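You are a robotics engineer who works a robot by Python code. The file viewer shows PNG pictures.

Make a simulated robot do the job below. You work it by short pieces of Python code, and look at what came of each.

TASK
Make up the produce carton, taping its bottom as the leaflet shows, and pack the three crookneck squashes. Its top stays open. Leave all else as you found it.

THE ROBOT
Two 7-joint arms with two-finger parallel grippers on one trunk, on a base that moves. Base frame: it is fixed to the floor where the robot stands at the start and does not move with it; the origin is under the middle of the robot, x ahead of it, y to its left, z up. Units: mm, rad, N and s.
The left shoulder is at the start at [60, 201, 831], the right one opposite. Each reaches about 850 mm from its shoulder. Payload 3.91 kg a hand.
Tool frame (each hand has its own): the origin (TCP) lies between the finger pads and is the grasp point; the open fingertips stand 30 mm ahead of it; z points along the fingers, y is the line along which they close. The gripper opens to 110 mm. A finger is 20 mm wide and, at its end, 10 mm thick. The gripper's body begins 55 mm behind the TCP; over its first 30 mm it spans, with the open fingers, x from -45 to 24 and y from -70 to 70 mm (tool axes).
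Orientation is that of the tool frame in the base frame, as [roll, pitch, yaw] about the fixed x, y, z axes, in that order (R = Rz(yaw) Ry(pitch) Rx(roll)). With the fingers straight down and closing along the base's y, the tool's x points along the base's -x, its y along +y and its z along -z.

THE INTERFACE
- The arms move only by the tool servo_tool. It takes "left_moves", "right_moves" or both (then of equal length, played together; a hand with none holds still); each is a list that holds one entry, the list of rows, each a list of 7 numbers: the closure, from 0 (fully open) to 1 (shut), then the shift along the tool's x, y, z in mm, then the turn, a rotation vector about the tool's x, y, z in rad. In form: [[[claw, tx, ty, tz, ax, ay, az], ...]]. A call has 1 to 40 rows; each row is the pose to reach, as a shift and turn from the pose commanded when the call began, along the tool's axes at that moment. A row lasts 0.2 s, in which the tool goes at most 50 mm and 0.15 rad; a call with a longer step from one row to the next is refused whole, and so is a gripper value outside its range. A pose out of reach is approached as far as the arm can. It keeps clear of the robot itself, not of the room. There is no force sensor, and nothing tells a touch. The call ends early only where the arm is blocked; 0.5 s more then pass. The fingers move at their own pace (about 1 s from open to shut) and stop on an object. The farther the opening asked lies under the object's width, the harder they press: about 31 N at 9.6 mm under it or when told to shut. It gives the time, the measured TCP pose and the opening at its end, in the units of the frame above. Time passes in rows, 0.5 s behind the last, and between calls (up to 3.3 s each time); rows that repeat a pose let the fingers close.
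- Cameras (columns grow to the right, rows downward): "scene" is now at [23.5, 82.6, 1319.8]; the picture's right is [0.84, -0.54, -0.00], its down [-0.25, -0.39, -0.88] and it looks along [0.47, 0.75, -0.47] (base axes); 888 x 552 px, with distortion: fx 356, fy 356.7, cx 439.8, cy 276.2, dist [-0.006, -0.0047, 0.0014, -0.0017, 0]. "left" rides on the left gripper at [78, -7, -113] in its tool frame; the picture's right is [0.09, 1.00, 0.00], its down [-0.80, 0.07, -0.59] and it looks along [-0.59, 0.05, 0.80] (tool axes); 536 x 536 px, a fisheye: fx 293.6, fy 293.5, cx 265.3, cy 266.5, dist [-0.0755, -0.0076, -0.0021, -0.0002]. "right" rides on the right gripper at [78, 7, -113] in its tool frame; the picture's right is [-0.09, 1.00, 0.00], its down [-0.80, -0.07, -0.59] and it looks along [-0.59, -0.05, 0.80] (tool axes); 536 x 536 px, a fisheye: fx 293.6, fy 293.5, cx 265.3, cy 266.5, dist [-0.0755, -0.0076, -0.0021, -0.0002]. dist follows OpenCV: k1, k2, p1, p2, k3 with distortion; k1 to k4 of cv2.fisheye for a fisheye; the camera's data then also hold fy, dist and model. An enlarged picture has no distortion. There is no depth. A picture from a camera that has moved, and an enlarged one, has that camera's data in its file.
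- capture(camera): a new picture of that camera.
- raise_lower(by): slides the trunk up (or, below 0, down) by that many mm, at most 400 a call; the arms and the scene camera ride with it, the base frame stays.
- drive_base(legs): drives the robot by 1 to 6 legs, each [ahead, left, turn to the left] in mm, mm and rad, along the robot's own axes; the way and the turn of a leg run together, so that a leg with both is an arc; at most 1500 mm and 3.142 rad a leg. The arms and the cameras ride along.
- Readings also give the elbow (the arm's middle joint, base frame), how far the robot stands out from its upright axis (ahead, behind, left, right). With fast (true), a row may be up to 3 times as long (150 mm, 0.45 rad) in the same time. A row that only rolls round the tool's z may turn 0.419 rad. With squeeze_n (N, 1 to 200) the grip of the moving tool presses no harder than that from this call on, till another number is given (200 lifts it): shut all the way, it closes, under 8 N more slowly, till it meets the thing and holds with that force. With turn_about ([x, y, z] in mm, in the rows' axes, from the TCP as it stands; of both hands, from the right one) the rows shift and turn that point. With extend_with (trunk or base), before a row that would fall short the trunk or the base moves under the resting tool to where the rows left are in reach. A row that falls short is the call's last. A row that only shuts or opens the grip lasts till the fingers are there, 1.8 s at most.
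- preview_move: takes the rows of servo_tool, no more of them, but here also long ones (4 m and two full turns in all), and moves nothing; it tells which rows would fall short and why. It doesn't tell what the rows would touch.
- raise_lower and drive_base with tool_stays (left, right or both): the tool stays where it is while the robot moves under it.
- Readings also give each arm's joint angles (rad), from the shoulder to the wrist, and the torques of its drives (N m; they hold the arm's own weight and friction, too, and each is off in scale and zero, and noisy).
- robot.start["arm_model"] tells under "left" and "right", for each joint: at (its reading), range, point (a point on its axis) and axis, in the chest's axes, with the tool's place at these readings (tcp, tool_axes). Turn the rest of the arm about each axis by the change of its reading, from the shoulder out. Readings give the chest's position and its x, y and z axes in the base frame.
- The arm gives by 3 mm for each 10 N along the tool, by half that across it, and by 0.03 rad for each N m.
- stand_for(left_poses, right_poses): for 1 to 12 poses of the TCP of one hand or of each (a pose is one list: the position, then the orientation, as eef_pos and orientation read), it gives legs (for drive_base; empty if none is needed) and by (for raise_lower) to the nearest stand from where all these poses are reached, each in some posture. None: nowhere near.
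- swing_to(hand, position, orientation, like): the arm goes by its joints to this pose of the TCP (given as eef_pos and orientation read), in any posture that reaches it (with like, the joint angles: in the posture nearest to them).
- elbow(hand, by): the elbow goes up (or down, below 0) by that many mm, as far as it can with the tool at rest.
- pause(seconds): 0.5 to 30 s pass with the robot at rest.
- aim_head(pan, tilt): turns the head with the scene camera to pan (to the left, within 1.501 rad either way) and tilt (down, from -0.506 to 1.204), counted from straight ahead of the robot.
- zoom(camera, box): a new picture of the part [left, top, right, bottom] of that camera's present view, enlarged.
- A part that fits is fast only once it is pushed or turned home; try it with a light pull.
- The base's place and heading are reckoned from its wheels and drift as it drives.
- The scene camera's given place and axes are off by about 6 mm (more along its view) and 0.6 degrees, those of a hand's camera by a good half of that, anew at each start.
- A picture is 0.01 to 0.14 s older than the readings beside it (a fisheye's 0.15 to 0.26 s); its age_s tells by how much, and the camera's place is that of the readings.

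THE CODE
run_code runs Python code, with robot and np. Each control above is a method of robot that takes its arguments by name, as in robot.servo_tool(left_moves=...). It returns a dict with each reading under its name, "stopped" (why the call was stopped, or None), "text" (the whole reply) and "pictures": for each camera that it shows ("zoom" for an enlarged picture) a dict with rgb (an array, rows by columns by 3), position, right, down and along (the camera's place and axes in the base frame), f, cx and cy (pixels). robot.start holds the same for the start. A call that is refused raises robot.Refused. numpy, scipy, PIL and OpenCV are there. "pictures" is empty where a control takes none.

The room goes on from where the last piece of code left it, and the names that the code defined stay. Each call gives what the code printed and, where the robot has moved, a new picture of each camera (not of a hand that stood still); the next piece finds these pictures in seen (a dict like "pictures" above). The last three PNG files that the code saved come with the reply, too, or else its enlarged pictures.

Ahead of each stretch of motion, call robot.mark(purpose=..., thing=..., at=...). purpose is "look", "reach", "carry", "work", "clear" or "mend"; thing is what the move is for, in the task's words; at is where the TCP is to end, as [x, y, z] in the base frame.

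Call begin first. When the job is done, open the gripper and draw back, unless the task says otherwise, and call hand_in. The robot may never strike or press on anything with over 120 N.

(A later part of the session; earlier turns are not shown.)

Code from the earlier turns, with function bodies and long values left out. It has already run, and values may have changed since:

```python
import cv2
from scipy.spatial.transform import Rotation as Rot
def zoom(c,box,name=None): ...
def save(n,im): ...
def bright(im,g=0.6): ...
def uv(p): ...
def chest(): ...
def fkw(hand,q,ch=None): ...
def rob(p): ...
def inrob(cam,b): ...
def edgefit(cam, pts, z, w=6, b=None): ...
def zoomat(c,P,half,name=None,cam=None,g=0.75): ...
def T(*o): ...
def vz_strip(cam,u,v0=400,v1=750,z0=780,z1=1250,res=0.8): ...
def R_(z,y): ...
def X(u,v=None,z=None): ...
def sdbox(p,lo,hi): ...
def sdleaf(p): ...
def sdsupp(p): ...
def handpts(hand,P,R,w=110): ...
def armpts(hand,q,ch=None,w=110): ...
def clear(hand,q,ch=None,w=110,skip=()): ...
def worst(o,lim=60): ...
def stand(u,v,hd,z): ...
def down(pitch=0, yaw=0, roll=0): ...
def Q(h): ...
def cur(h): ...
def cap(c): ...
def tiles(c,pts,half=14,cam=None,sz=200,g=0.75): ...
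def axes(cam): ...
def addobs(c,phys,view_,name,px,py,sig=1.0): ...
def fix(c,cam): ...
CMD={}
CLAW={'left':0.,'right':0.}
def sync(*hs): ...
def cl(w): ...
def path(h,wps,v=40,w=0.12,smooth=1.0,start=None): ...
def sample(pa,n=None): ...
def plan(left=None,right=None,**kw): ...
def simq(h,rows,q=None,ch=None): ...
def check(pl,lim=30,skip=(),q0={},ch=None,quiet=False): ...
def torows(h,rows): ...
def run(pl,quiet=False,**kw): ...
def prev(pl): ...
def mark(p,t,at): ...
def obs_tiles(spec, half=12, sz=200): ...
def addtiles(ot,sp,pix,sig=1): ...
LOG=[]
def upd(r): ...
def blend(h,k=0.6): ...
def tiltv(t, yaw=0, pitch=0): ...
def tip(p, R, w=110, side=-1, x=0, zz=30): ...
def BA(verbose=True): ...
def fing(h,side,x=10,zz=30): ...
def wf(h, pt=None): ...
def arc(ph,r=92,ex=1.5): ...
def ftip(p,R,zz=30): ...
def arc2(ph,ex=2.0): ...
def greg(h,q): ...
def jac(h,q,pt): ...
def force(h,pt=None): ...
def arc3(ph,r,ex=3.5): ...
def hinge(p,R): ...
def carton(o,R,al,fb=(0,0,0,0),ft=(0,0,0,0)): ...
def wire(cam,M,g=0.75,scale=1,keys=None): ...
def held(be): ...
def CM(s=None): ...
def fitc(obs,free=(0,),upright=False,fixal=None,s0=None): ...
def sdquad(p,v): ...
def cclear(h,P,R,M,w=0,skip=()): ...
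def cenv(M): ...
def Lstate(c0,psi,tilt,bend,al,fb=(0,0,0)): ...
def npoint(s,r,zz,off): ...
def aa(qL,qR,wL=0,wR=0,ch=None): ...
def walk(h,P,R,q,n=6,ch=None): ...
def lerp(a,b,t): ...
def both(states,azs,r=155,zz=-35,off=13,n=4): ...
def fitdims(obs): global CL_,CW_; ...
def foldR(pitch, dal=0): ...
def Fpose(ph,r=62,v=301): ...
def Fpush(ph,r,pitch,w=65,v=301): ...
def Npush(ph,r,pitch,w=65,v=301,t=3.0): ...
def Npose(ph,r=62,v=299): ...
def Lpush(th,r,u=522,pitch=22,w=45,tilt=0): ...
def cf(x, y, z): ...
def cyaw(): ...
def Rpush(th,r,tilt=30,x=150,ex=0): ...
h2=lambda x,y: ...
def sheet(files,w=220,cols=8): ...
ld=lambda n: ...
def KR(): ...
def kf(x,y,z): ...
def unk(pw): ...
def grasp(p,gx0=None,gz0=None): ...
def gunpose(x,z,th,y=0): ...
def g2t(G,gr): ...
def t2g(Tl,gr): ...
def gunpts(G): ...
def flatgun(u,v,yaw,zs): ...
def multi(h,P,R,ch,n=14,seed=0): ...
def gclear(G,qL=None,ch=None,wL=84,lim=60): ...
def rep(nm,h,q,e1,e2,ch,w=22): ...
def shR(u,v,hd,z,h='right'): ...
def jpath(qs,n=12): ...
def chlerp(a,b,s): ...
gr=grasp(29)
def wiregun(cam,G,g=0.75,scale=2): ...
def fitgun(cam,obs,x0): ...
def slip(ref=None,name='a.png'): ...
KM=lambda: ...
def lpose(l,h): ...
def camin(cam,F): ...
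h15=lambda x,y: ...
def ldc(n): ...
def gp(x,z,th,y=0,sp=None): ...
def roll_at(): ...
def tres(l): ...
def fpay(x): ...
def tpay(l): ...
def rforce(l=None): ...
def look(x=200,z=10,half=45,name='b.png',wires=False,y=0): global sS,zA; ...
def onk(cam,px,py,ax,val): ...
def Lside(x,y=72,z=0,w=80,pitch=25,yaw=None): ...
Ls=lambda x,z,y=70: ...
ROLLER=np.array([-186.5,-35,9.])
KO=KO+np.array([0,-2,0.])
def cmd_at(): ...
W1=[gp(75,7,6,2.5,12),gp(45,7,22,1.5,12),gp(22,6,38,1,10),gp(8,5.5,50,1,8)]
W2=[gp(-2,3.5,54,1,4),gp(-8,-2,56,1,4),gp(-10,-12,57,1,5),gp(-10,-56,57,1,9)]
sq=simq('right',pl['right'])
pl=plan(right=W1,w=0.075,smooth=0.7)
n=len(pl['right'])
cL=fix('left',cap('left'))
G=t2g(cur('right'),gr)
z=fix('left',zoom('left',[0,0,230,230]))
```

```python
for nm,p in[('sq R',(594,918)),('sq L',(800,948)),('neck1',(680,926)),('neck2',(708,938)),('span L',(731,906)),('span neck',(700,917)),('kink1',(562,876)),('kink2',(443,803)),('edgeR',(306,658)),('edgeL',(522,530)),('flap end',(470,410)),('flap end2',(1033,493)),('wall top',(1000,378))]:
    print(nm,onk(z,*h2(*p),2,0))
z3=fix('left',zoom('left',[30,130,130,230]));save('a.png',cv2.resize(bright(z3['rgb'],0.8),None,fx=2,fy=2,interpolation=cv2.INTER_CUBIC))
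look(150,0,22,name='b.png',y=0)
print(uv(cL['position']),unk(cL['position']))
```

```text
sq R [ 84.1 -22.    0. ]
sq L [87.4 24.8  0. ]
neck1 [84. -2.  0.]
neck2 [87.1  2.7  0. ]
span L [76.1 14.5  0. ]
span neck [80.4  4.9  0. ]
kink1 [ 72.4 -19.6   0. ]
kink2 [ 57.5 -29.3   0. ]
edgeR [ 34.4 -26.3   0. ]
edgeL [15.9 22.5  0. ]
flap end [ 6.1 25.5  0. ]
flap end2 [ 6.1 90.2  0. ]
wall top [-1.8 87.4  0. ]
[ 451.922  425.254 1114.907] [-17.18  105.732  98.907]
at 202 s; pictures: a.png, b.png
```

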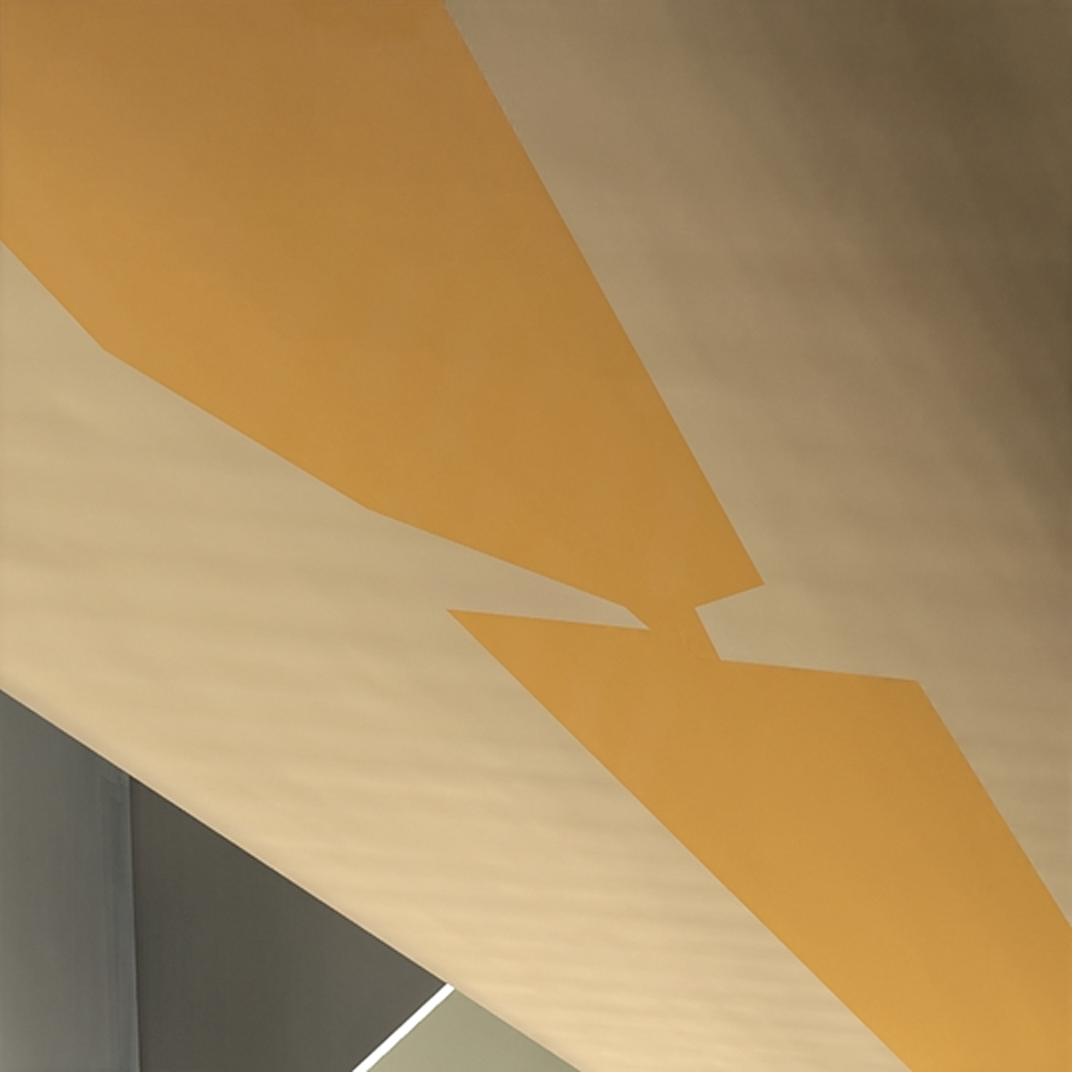

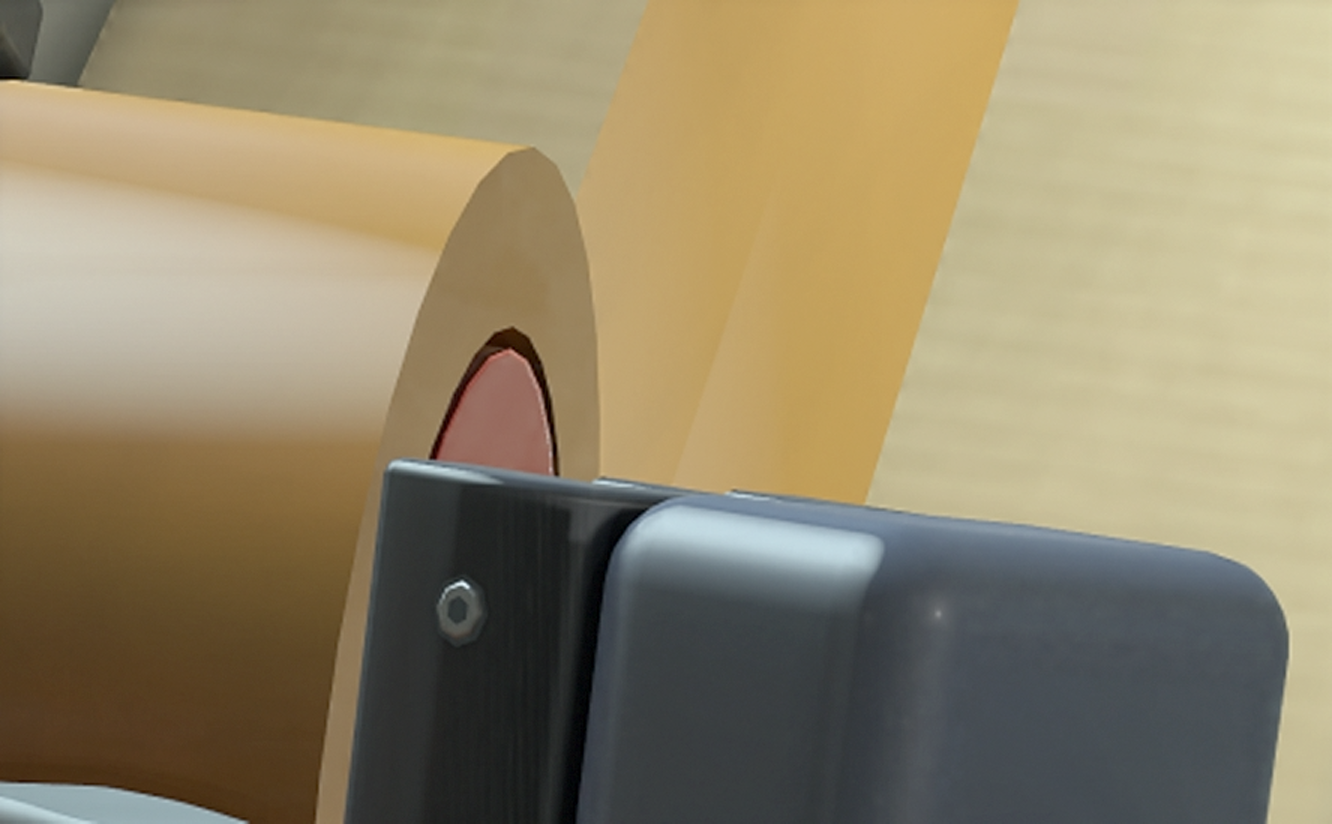

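```python
def avgpose(a,b): return (a[0]+b[0])/2,Rot.from_matrix([a[1],b[1]]).mean().as_matrix()
Tm=lpose(LOG[-2],'right');Tc=gp(100.3,6.1,-2,3.5)[:2]
est=(Tm[0]+Tm[1]@Tc[1].T@(CMD['right'][0]-Tc[0]),Tm[1]@Tc[1].T@CMD['right'][1])
print(uv(est[0]),uv(cur('right')[0]))
CMD['right']=avgpose(est,cur('right'));print(cmd_at(),roll_at())
CMD['left']=(lpose(LOG[-2],'left')[0]+X(1,0,-4),lpose(LOG[-2],'left')[1])
mark('mend','tape the carton bottom',gp(95,13,40)[0])
pl=plan(right=[gp(38,12.5,45,0.5,12)],smooth=0.6);n=len(pl['right'])
pl['left']=[(CMD['left'][0]+X(0.5,0,-3)*min(1,(i+1)/3),CMD['left'][1],CLAW['left']) for i in range(n)]
r=run(pl);print(roll_at(),'F roller',rforce(),'left',force('left'))
def lookL(box=[0,20,230,250],name='a.png',g=0.65):
    global zL
    zL=fix('left',zoom('left',box));save(name,cv2.resize(bright(zL['rgb'],g),None,fx=2,fy=2,interpolation=cv2.INTER_CUBIC))
lookL()
```

```text
[ 362.63   298.284 1183.904] [ 361.449  298.257 1183.6  ]
(array([ 2.6,  0.4, 12.3]), np.float64(48.7)) (array([ 1.5,  0.1, 11.7]), np.float64(48.5))
right at [ 405.8  304.3 1192.2] err [-1.7  0.5  0.5] rot [ 0.003 -0.004 -0.001] w 22.0 elb [ 287. -167. 1377.] q [ 0.11  0.52  0.87  1.98 -0.13 -0.04  1.72] {}
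left at [ 577.2  447.9 1043.6] err [-1.5 -2.5  5.3] rot [-0.011 -0.004 -0.006] w 75.8 elb [ 203.  442. 1363.] q [-0.01  0.65  0.03  1.4  -0.48  0.67  0.18] {'wall': (18, 'body')}
(array([37. ,  1.4, 13.5]), np.float64(45.2)) F roller [-0.1 -2.3  1.4] left [ 2.   0.8 -9.6]
at 204 s; pictures: scene, right, a.png
```

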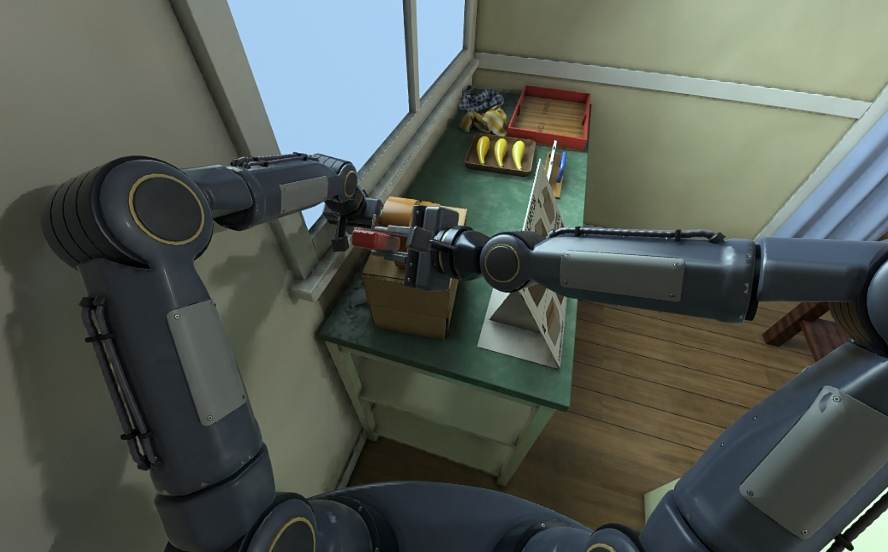

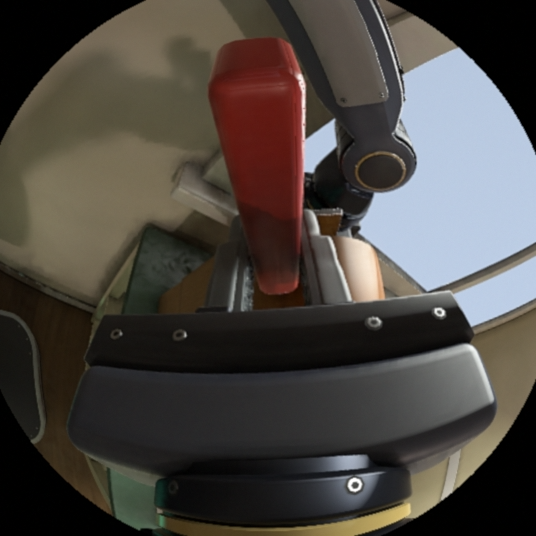

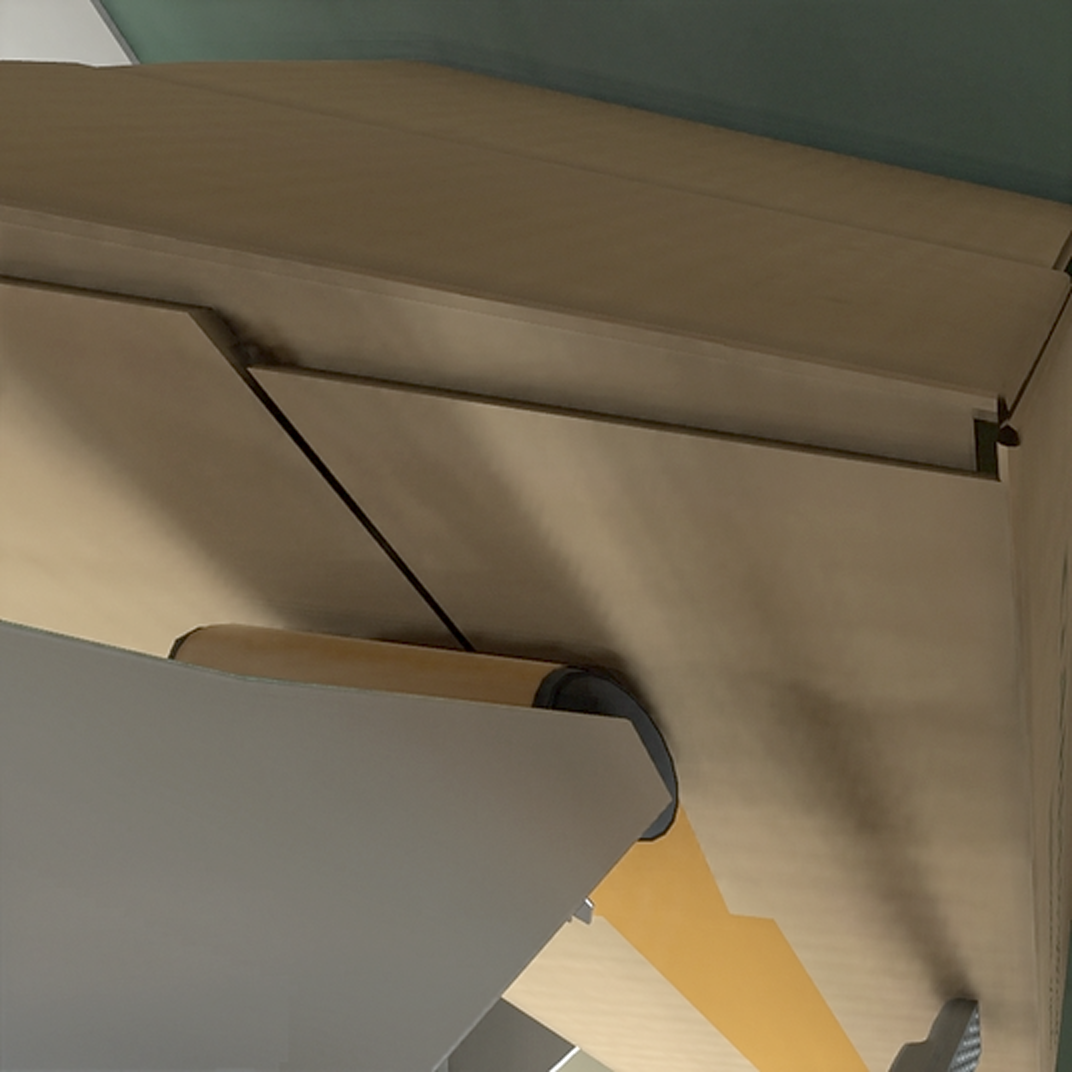

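```python
blend('right',0.4)
pl=plan(right=[gp(84,12.5,40,1,14),gp(94,11,39,1.5,6),gp(93,5.5,39,1.5,4)],smooth=0.5);check(pl,30)
print([gclear(t2g(r_[:2],gr),Q('left'),None,76).get('left') for r_ in pl['right']][::2])
r=run(pl);print(roll_at(),'F roller',rforce(),'left',force('left'));lookL([0,50,260,310])
```

```text
right 9 rows; ikerr 0.0 0.0 q [ 0.14  0.68  0.88  1.69 -0.14  0.2   1.69] elb [ 334. -157. 1344.] {}
arm-arm (41, 'wr', 'fing', 6)
[(16, 'roll', 'body'), (15, 'roll', 'body'), (13, 'plate', 'body'), (11, 'plate', 'body'), (13, 'plate', 'body')]
right at [ 479.1  312.1 1198.9] err [-0.4 -1.4  3.2] rot [ 0.007 -0.018 -0.001] w 22.0 elb [ 329. -159. 1346.] q [ 0.16  0.67  0.89  1.71 -0.13  0.19  1.66] {}
(array([95.7,  0.9, 10.6]), np.float64(40.1)) F roller [ 2.5  0.5 -7.8] left [ 1.5  0.8 -9.5]
at 207 s; pictures: scene, right, a.png
```

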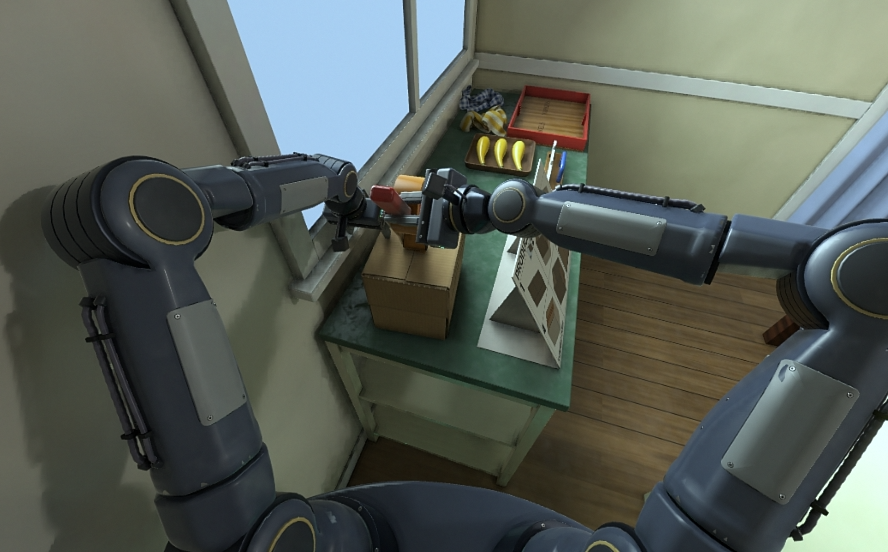

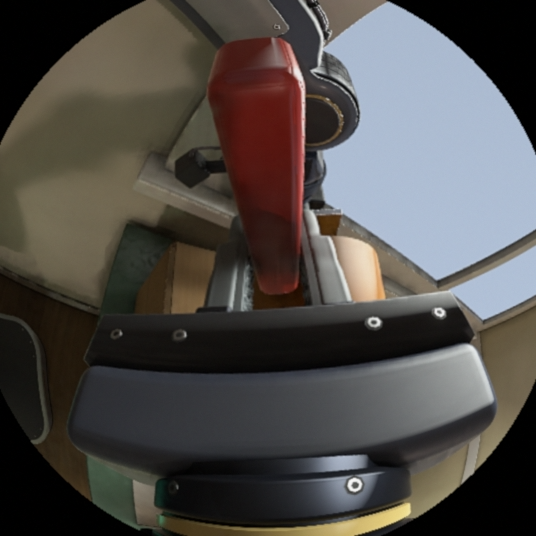

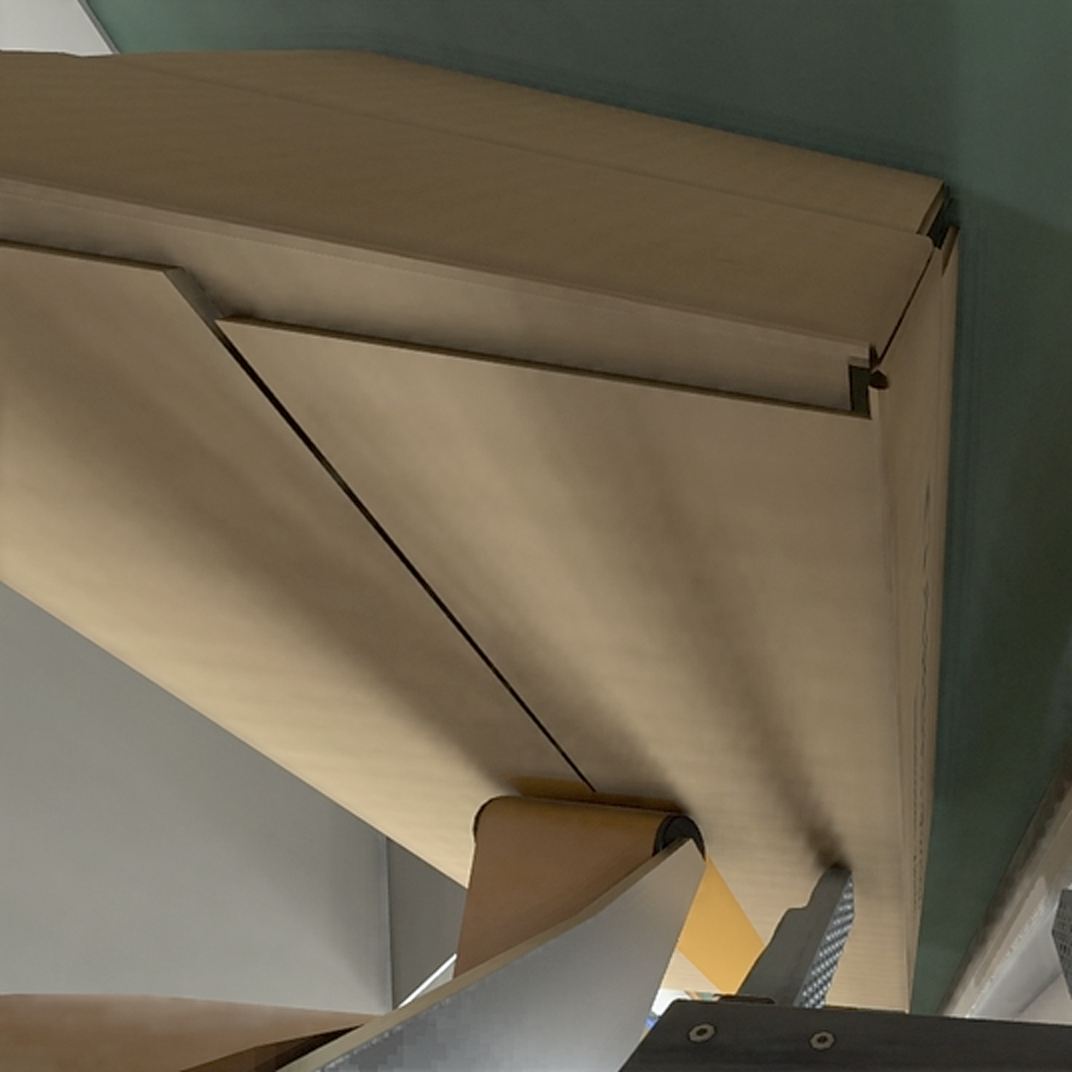

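```python
mark('work','tape the carton bottom',gp(-10,-56,57)[0])
pl=plan(right=[gp(50,5.5,44,1.5,11),gp(14,5.0,50,1.5,10)],smooth=0.6)
r=run(pl);print(roll_at(),'F roller',rforce(),'left',force('left'));lookL([0,0,230,230]);c=slip(name=None)
```

```text
right at [ 369.9  297.6 1174.3] err [ 0.1 -2.7  0.6] rot [ 0.005 -0.027 -0.003] w 22.0 elb [ 275. -156. 1390.] q [ 0.03  0.47  0.8   2.14 -0.07 -0.25  1.63] {}
(array([17.9, -1.3,  9.2]), np.float64(51.6)) F roller [ 2.7  4.7 -9.1] left [ 2.   0.9 -9.7]
at 209 s; pictures: scene, right, a.png
```

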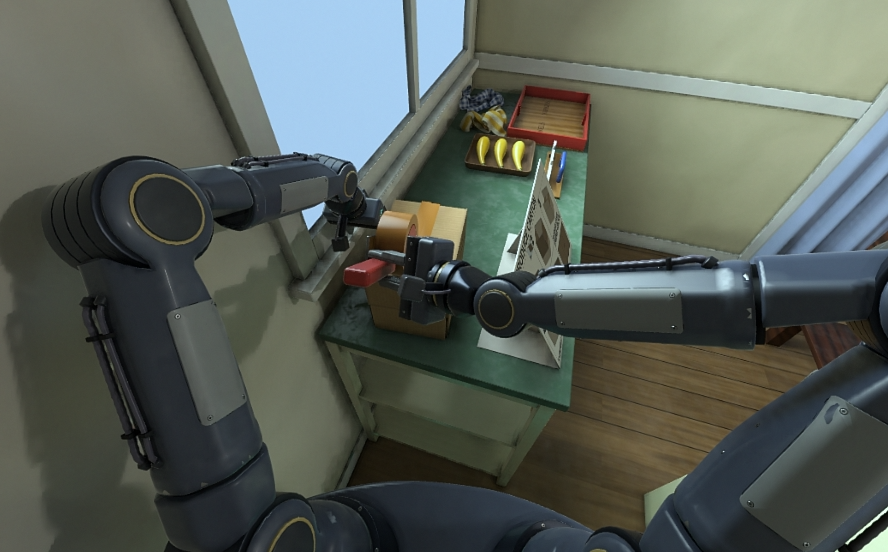

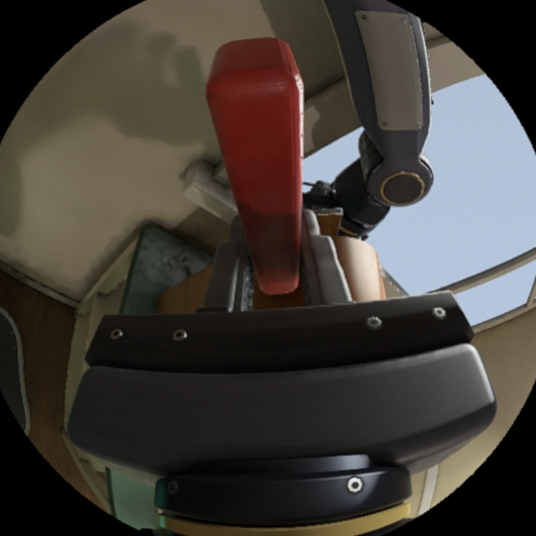

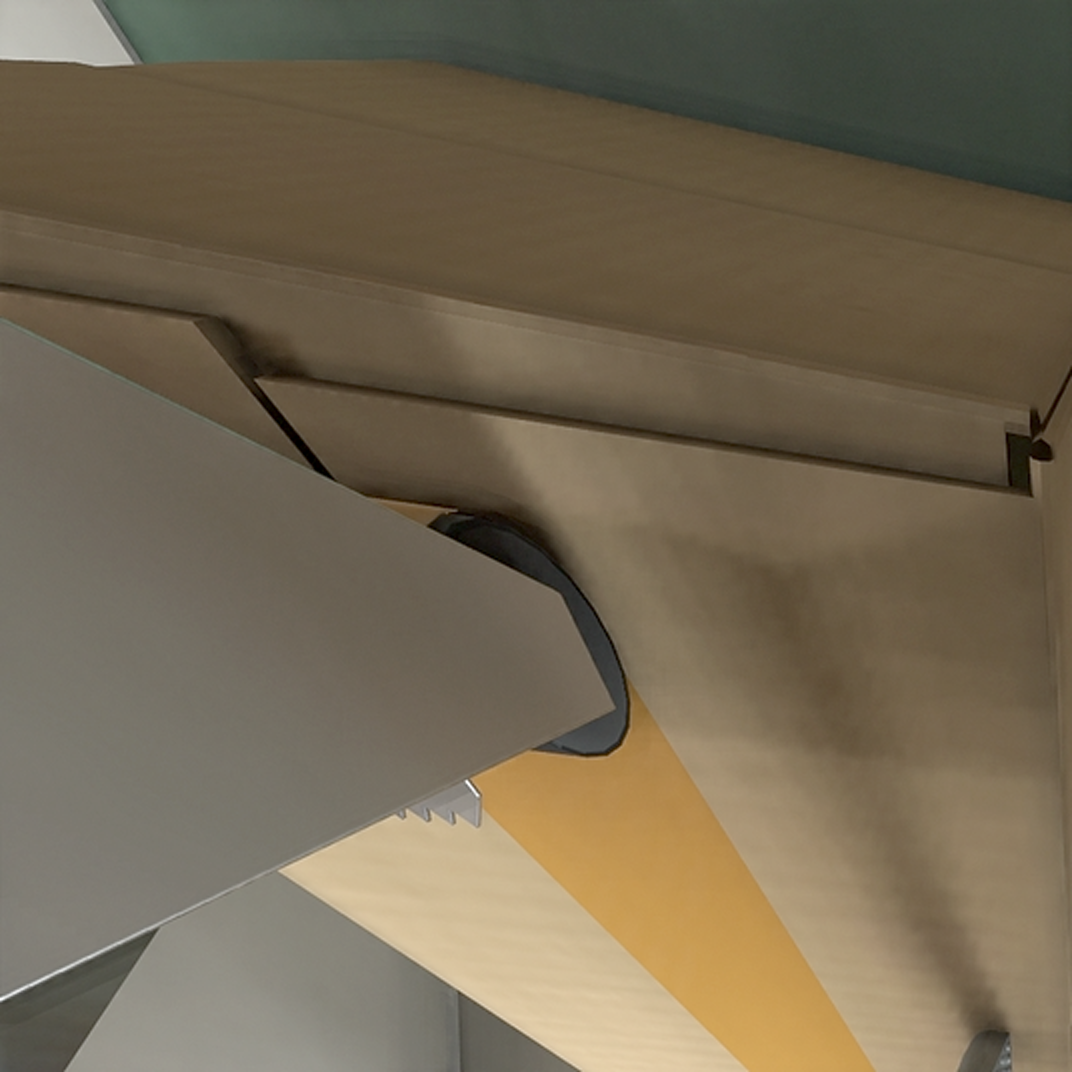

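```python
print(onk(zL,*h2(530,635),2,11.5))
pl=plan(right=[gp(2,4.5,53,1.5,6),gp(-4,1.5,55,1.5,4),gp(-7,-4,56.5,1.5,4),gp(-8,-11,57.5,1.5,4),gp(-8,-24,58,1.5,6)],smooth=0.5,w=0.07);check(pl,30)
r=run(pl);print(roll_at(),'F roller',rforce(),'left',force('left'));lookL([20,0,220,160],g=0.55);c=slip(name=None)
look(0,-30,45,wires=False)
```

```text
[22.  22.1 11.5]
right 16 rows; ikerr 0.0 0.0 q [-0.13  0.55  0.66  2.32 -0.04 -0.6   1.49] elb [ 291. -123. 1387.] {}
arm-arm (99, 'fa', 'fing', 0)
right at [ 326.4  293.9 1129. ] err [-1.7 -1.4  3.6] rot [ 0.023 -0.06   0.004] w 24.4 elb [ 285. -118. 1389.] q [-0.16  0.54  0.62  2.34 -0.09 -0.66  1.5 ] {}
(array([ -1.9,   3. , -10.9]), np.float64(61.6)) F roller [  2.7   1.  -12.6] left [ 0.5  1.3 -8.6]
at 213 s; pictures: scene, right, a.png, b.png
```

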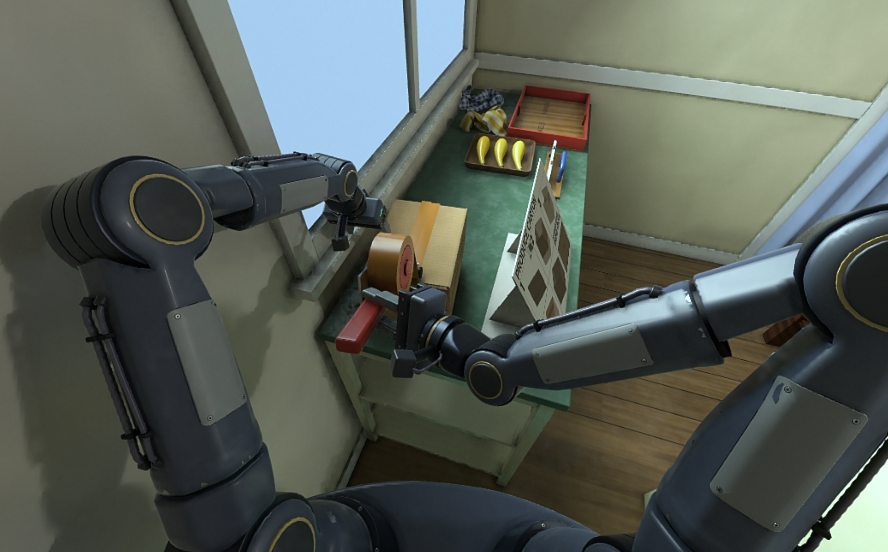

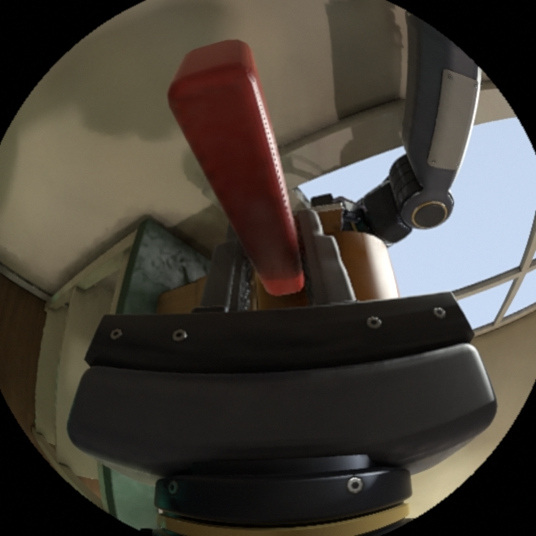

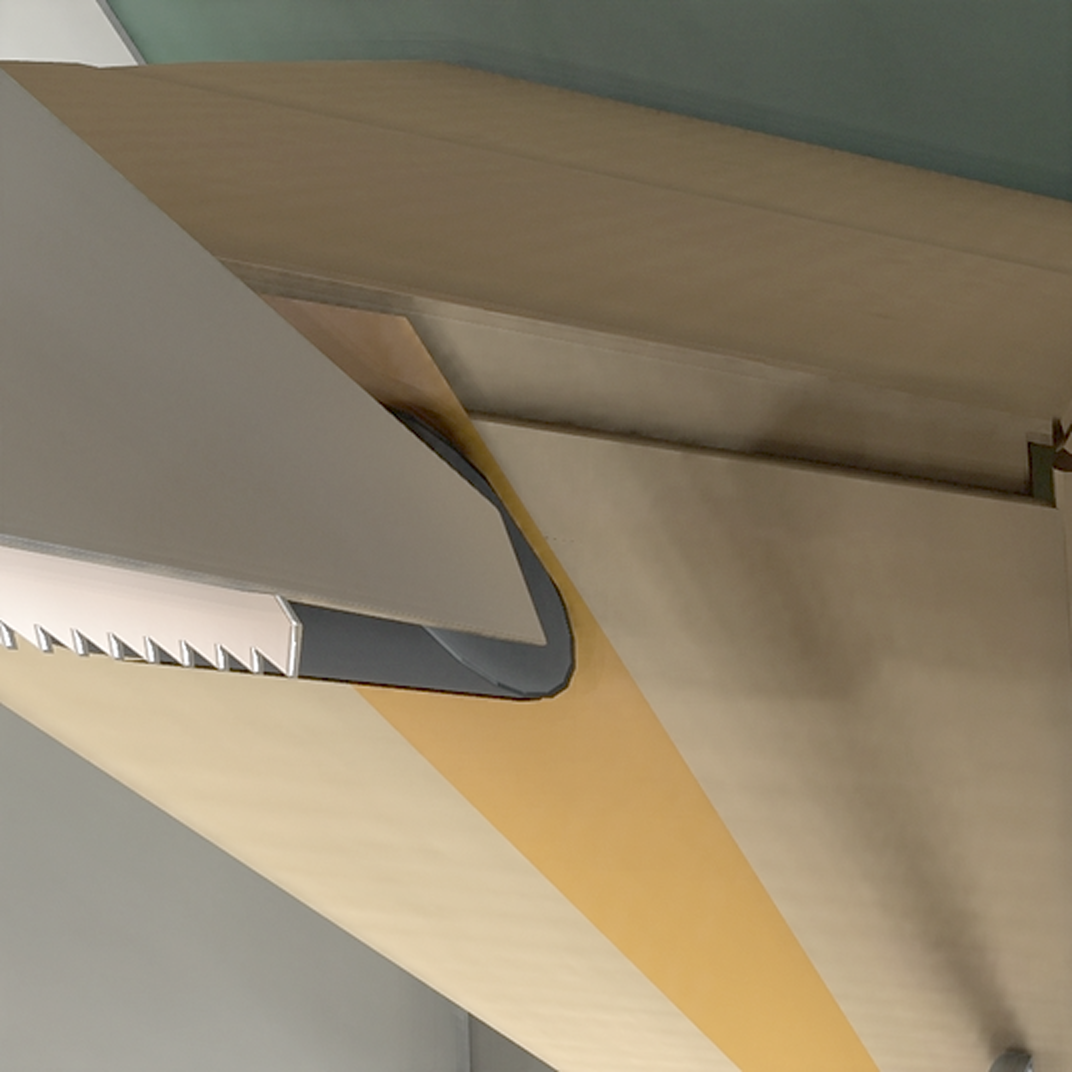

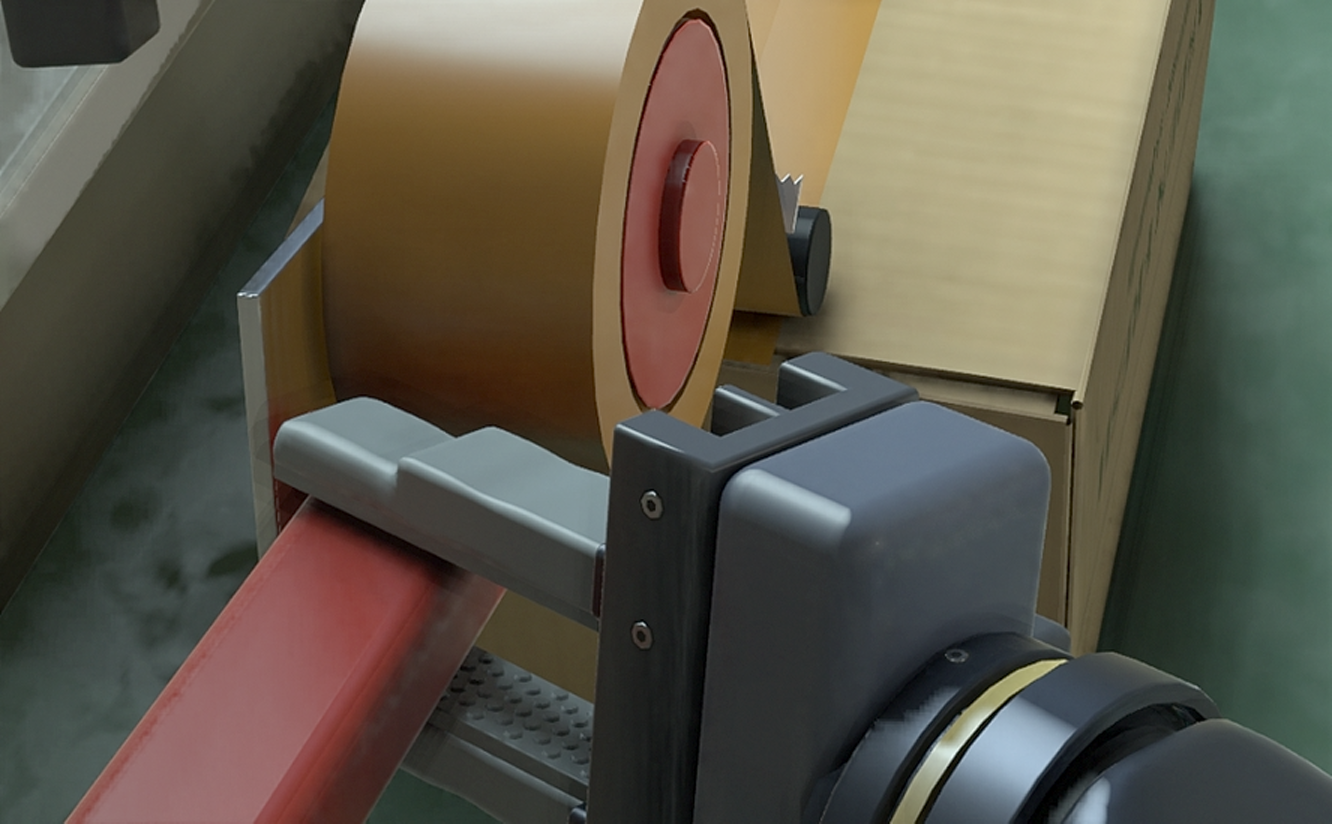

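```python
mark('mend','tape the carton bottom',gp(-1,7.5,56,1.5)[0])
pl=plan(right=[gp(-6,-4,57,1.5,8),gp(-1,7.5,56,1.5,5)],smooth=0.5,w=0.07)
r=run(pl);print(roll_at(),'F roller',rforce(),'left',force('left'));lookL([20,0,220,160],g=0.55);c=slip(name='b.png')
```

```text
right at [ 339.1  295.3 1160.6] err [-0.7 -1.5 -1.4] rot [ 0.003  0.003 -0.006] w 22.2 elb [ 259. -144. 1404.] q [-0.11  0.43  0.7   2.25 -0.05 -0.42  1.61] {}
(array([-2.1, -0.3,  5.8]), np.float64(55.9)) F roller [ 1.6  3.5 -4.8] left [  2.5   1.3 -10.1]
at 215 s; pictures: scene, right, a.png, b.png
```

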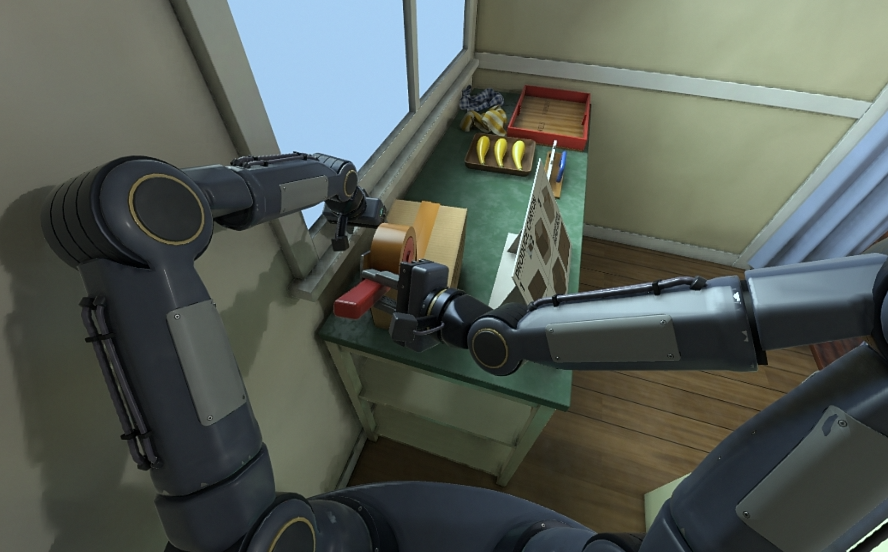

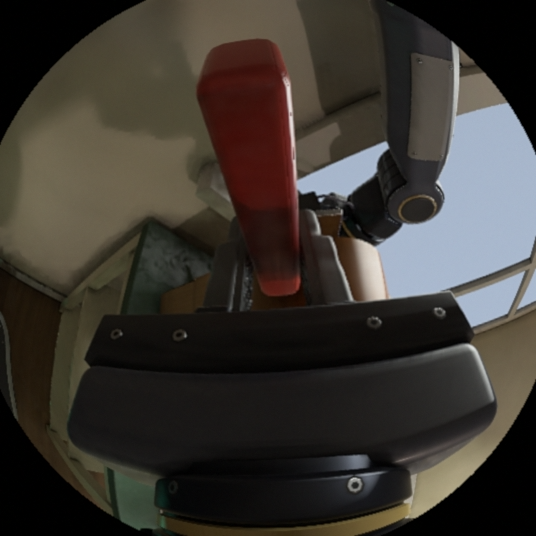

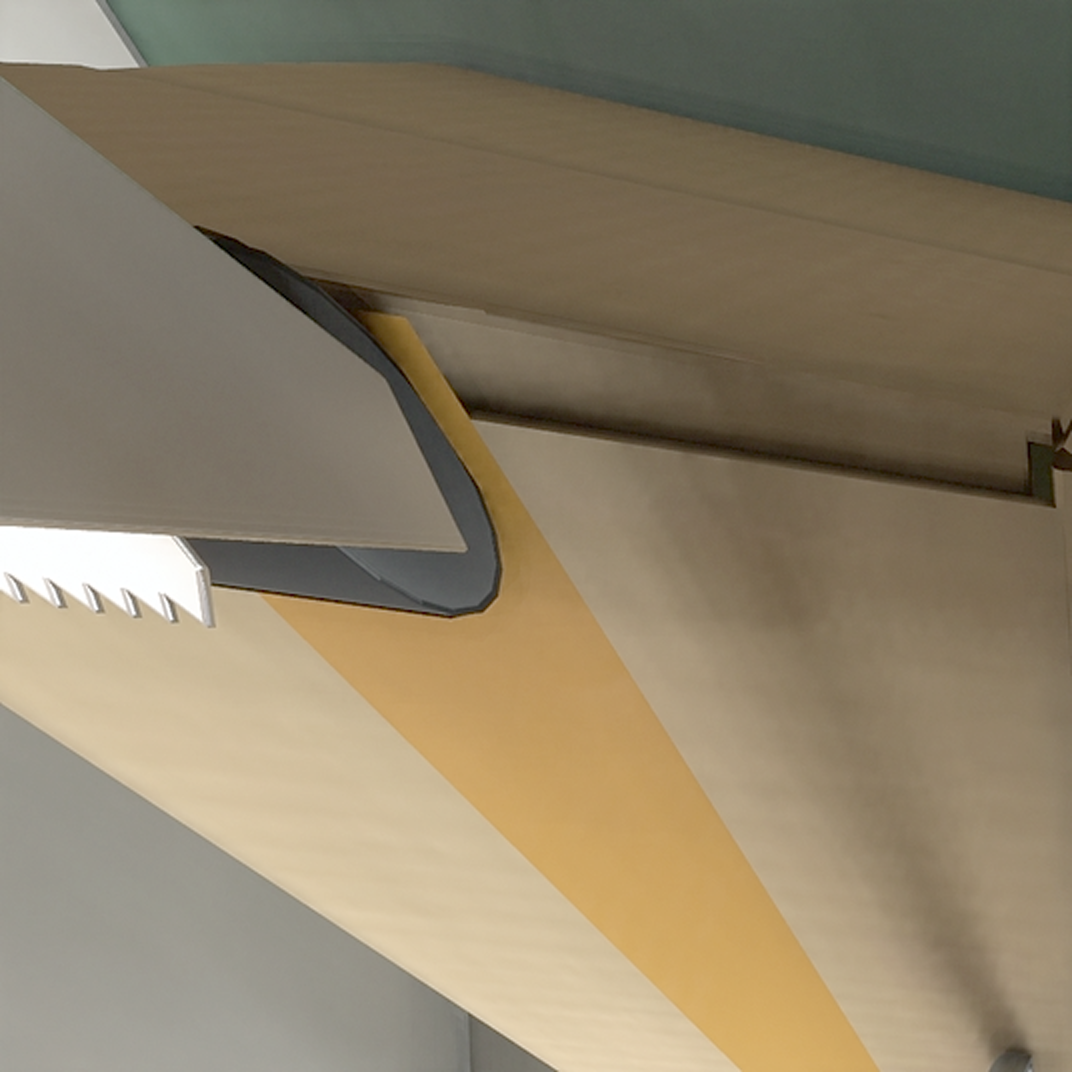

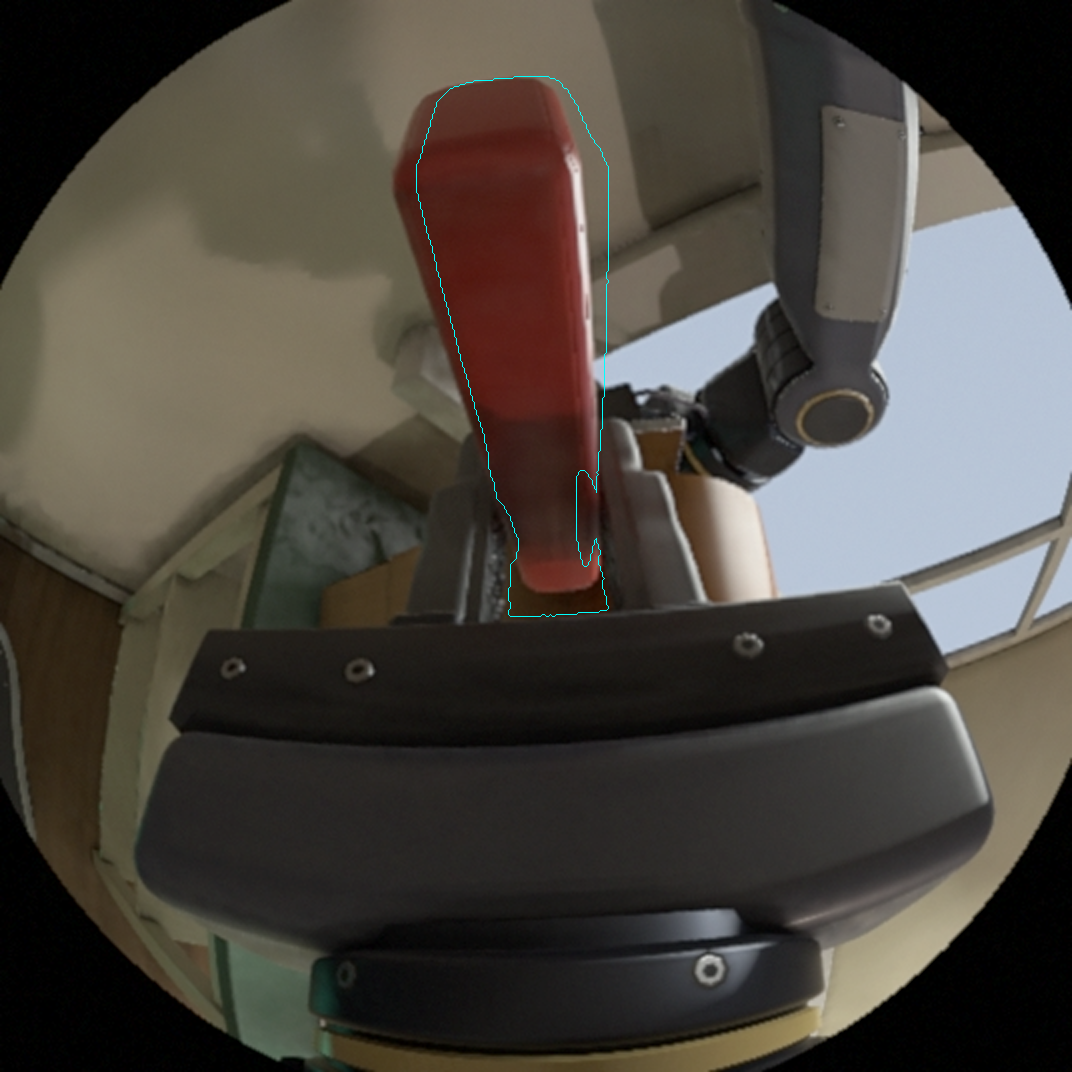

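```python
print(onk(zL,*h2(350,420),1,23),onk(zL,*h2(350,420),2,11.5))
mark('work','tape the carton bottom',gp(-11,-66,58)[0])
pl=plan(right=[gp(-8,5.5,56.5,2,4),gp(-13.5,1.5,57,2,3.5),gp(-15.5,-4,57.5,2,3.5),gp(-13.5,-11,58,2,3.5),gp(-12,-17,58,2,3.5)],smooth=0.5,w=0.07)
r=run(pl);print(roll_at(),'F roller',rforce(),'left',force('left'));lookL([20,0,220,160],g=0.55);c=slip(name='b.png')
look(0,-30,45,name='c.png')
```

```text
[ 3.5 23.  15.3] [ 4.5 19.3 11.5]
right at [ 322.   293.5 1131. ] err [-2.1 -1.9 -1.4] rot [-0.005  0.029  0.004] w 21.8 elb [ 274. -128. 1395.] q [-0.15  0.5   0.66  2.32 -0.03 -0.55  1.56] {}
(array([-18.3,   0.7, -22.7]), np.float64(56.3)) F roller [ 6.5  3.7 -2.2] left [ 0.6  1.8 -9.7]
at 217 s; pictures: scene, right, a.png, b.png, c.png
```

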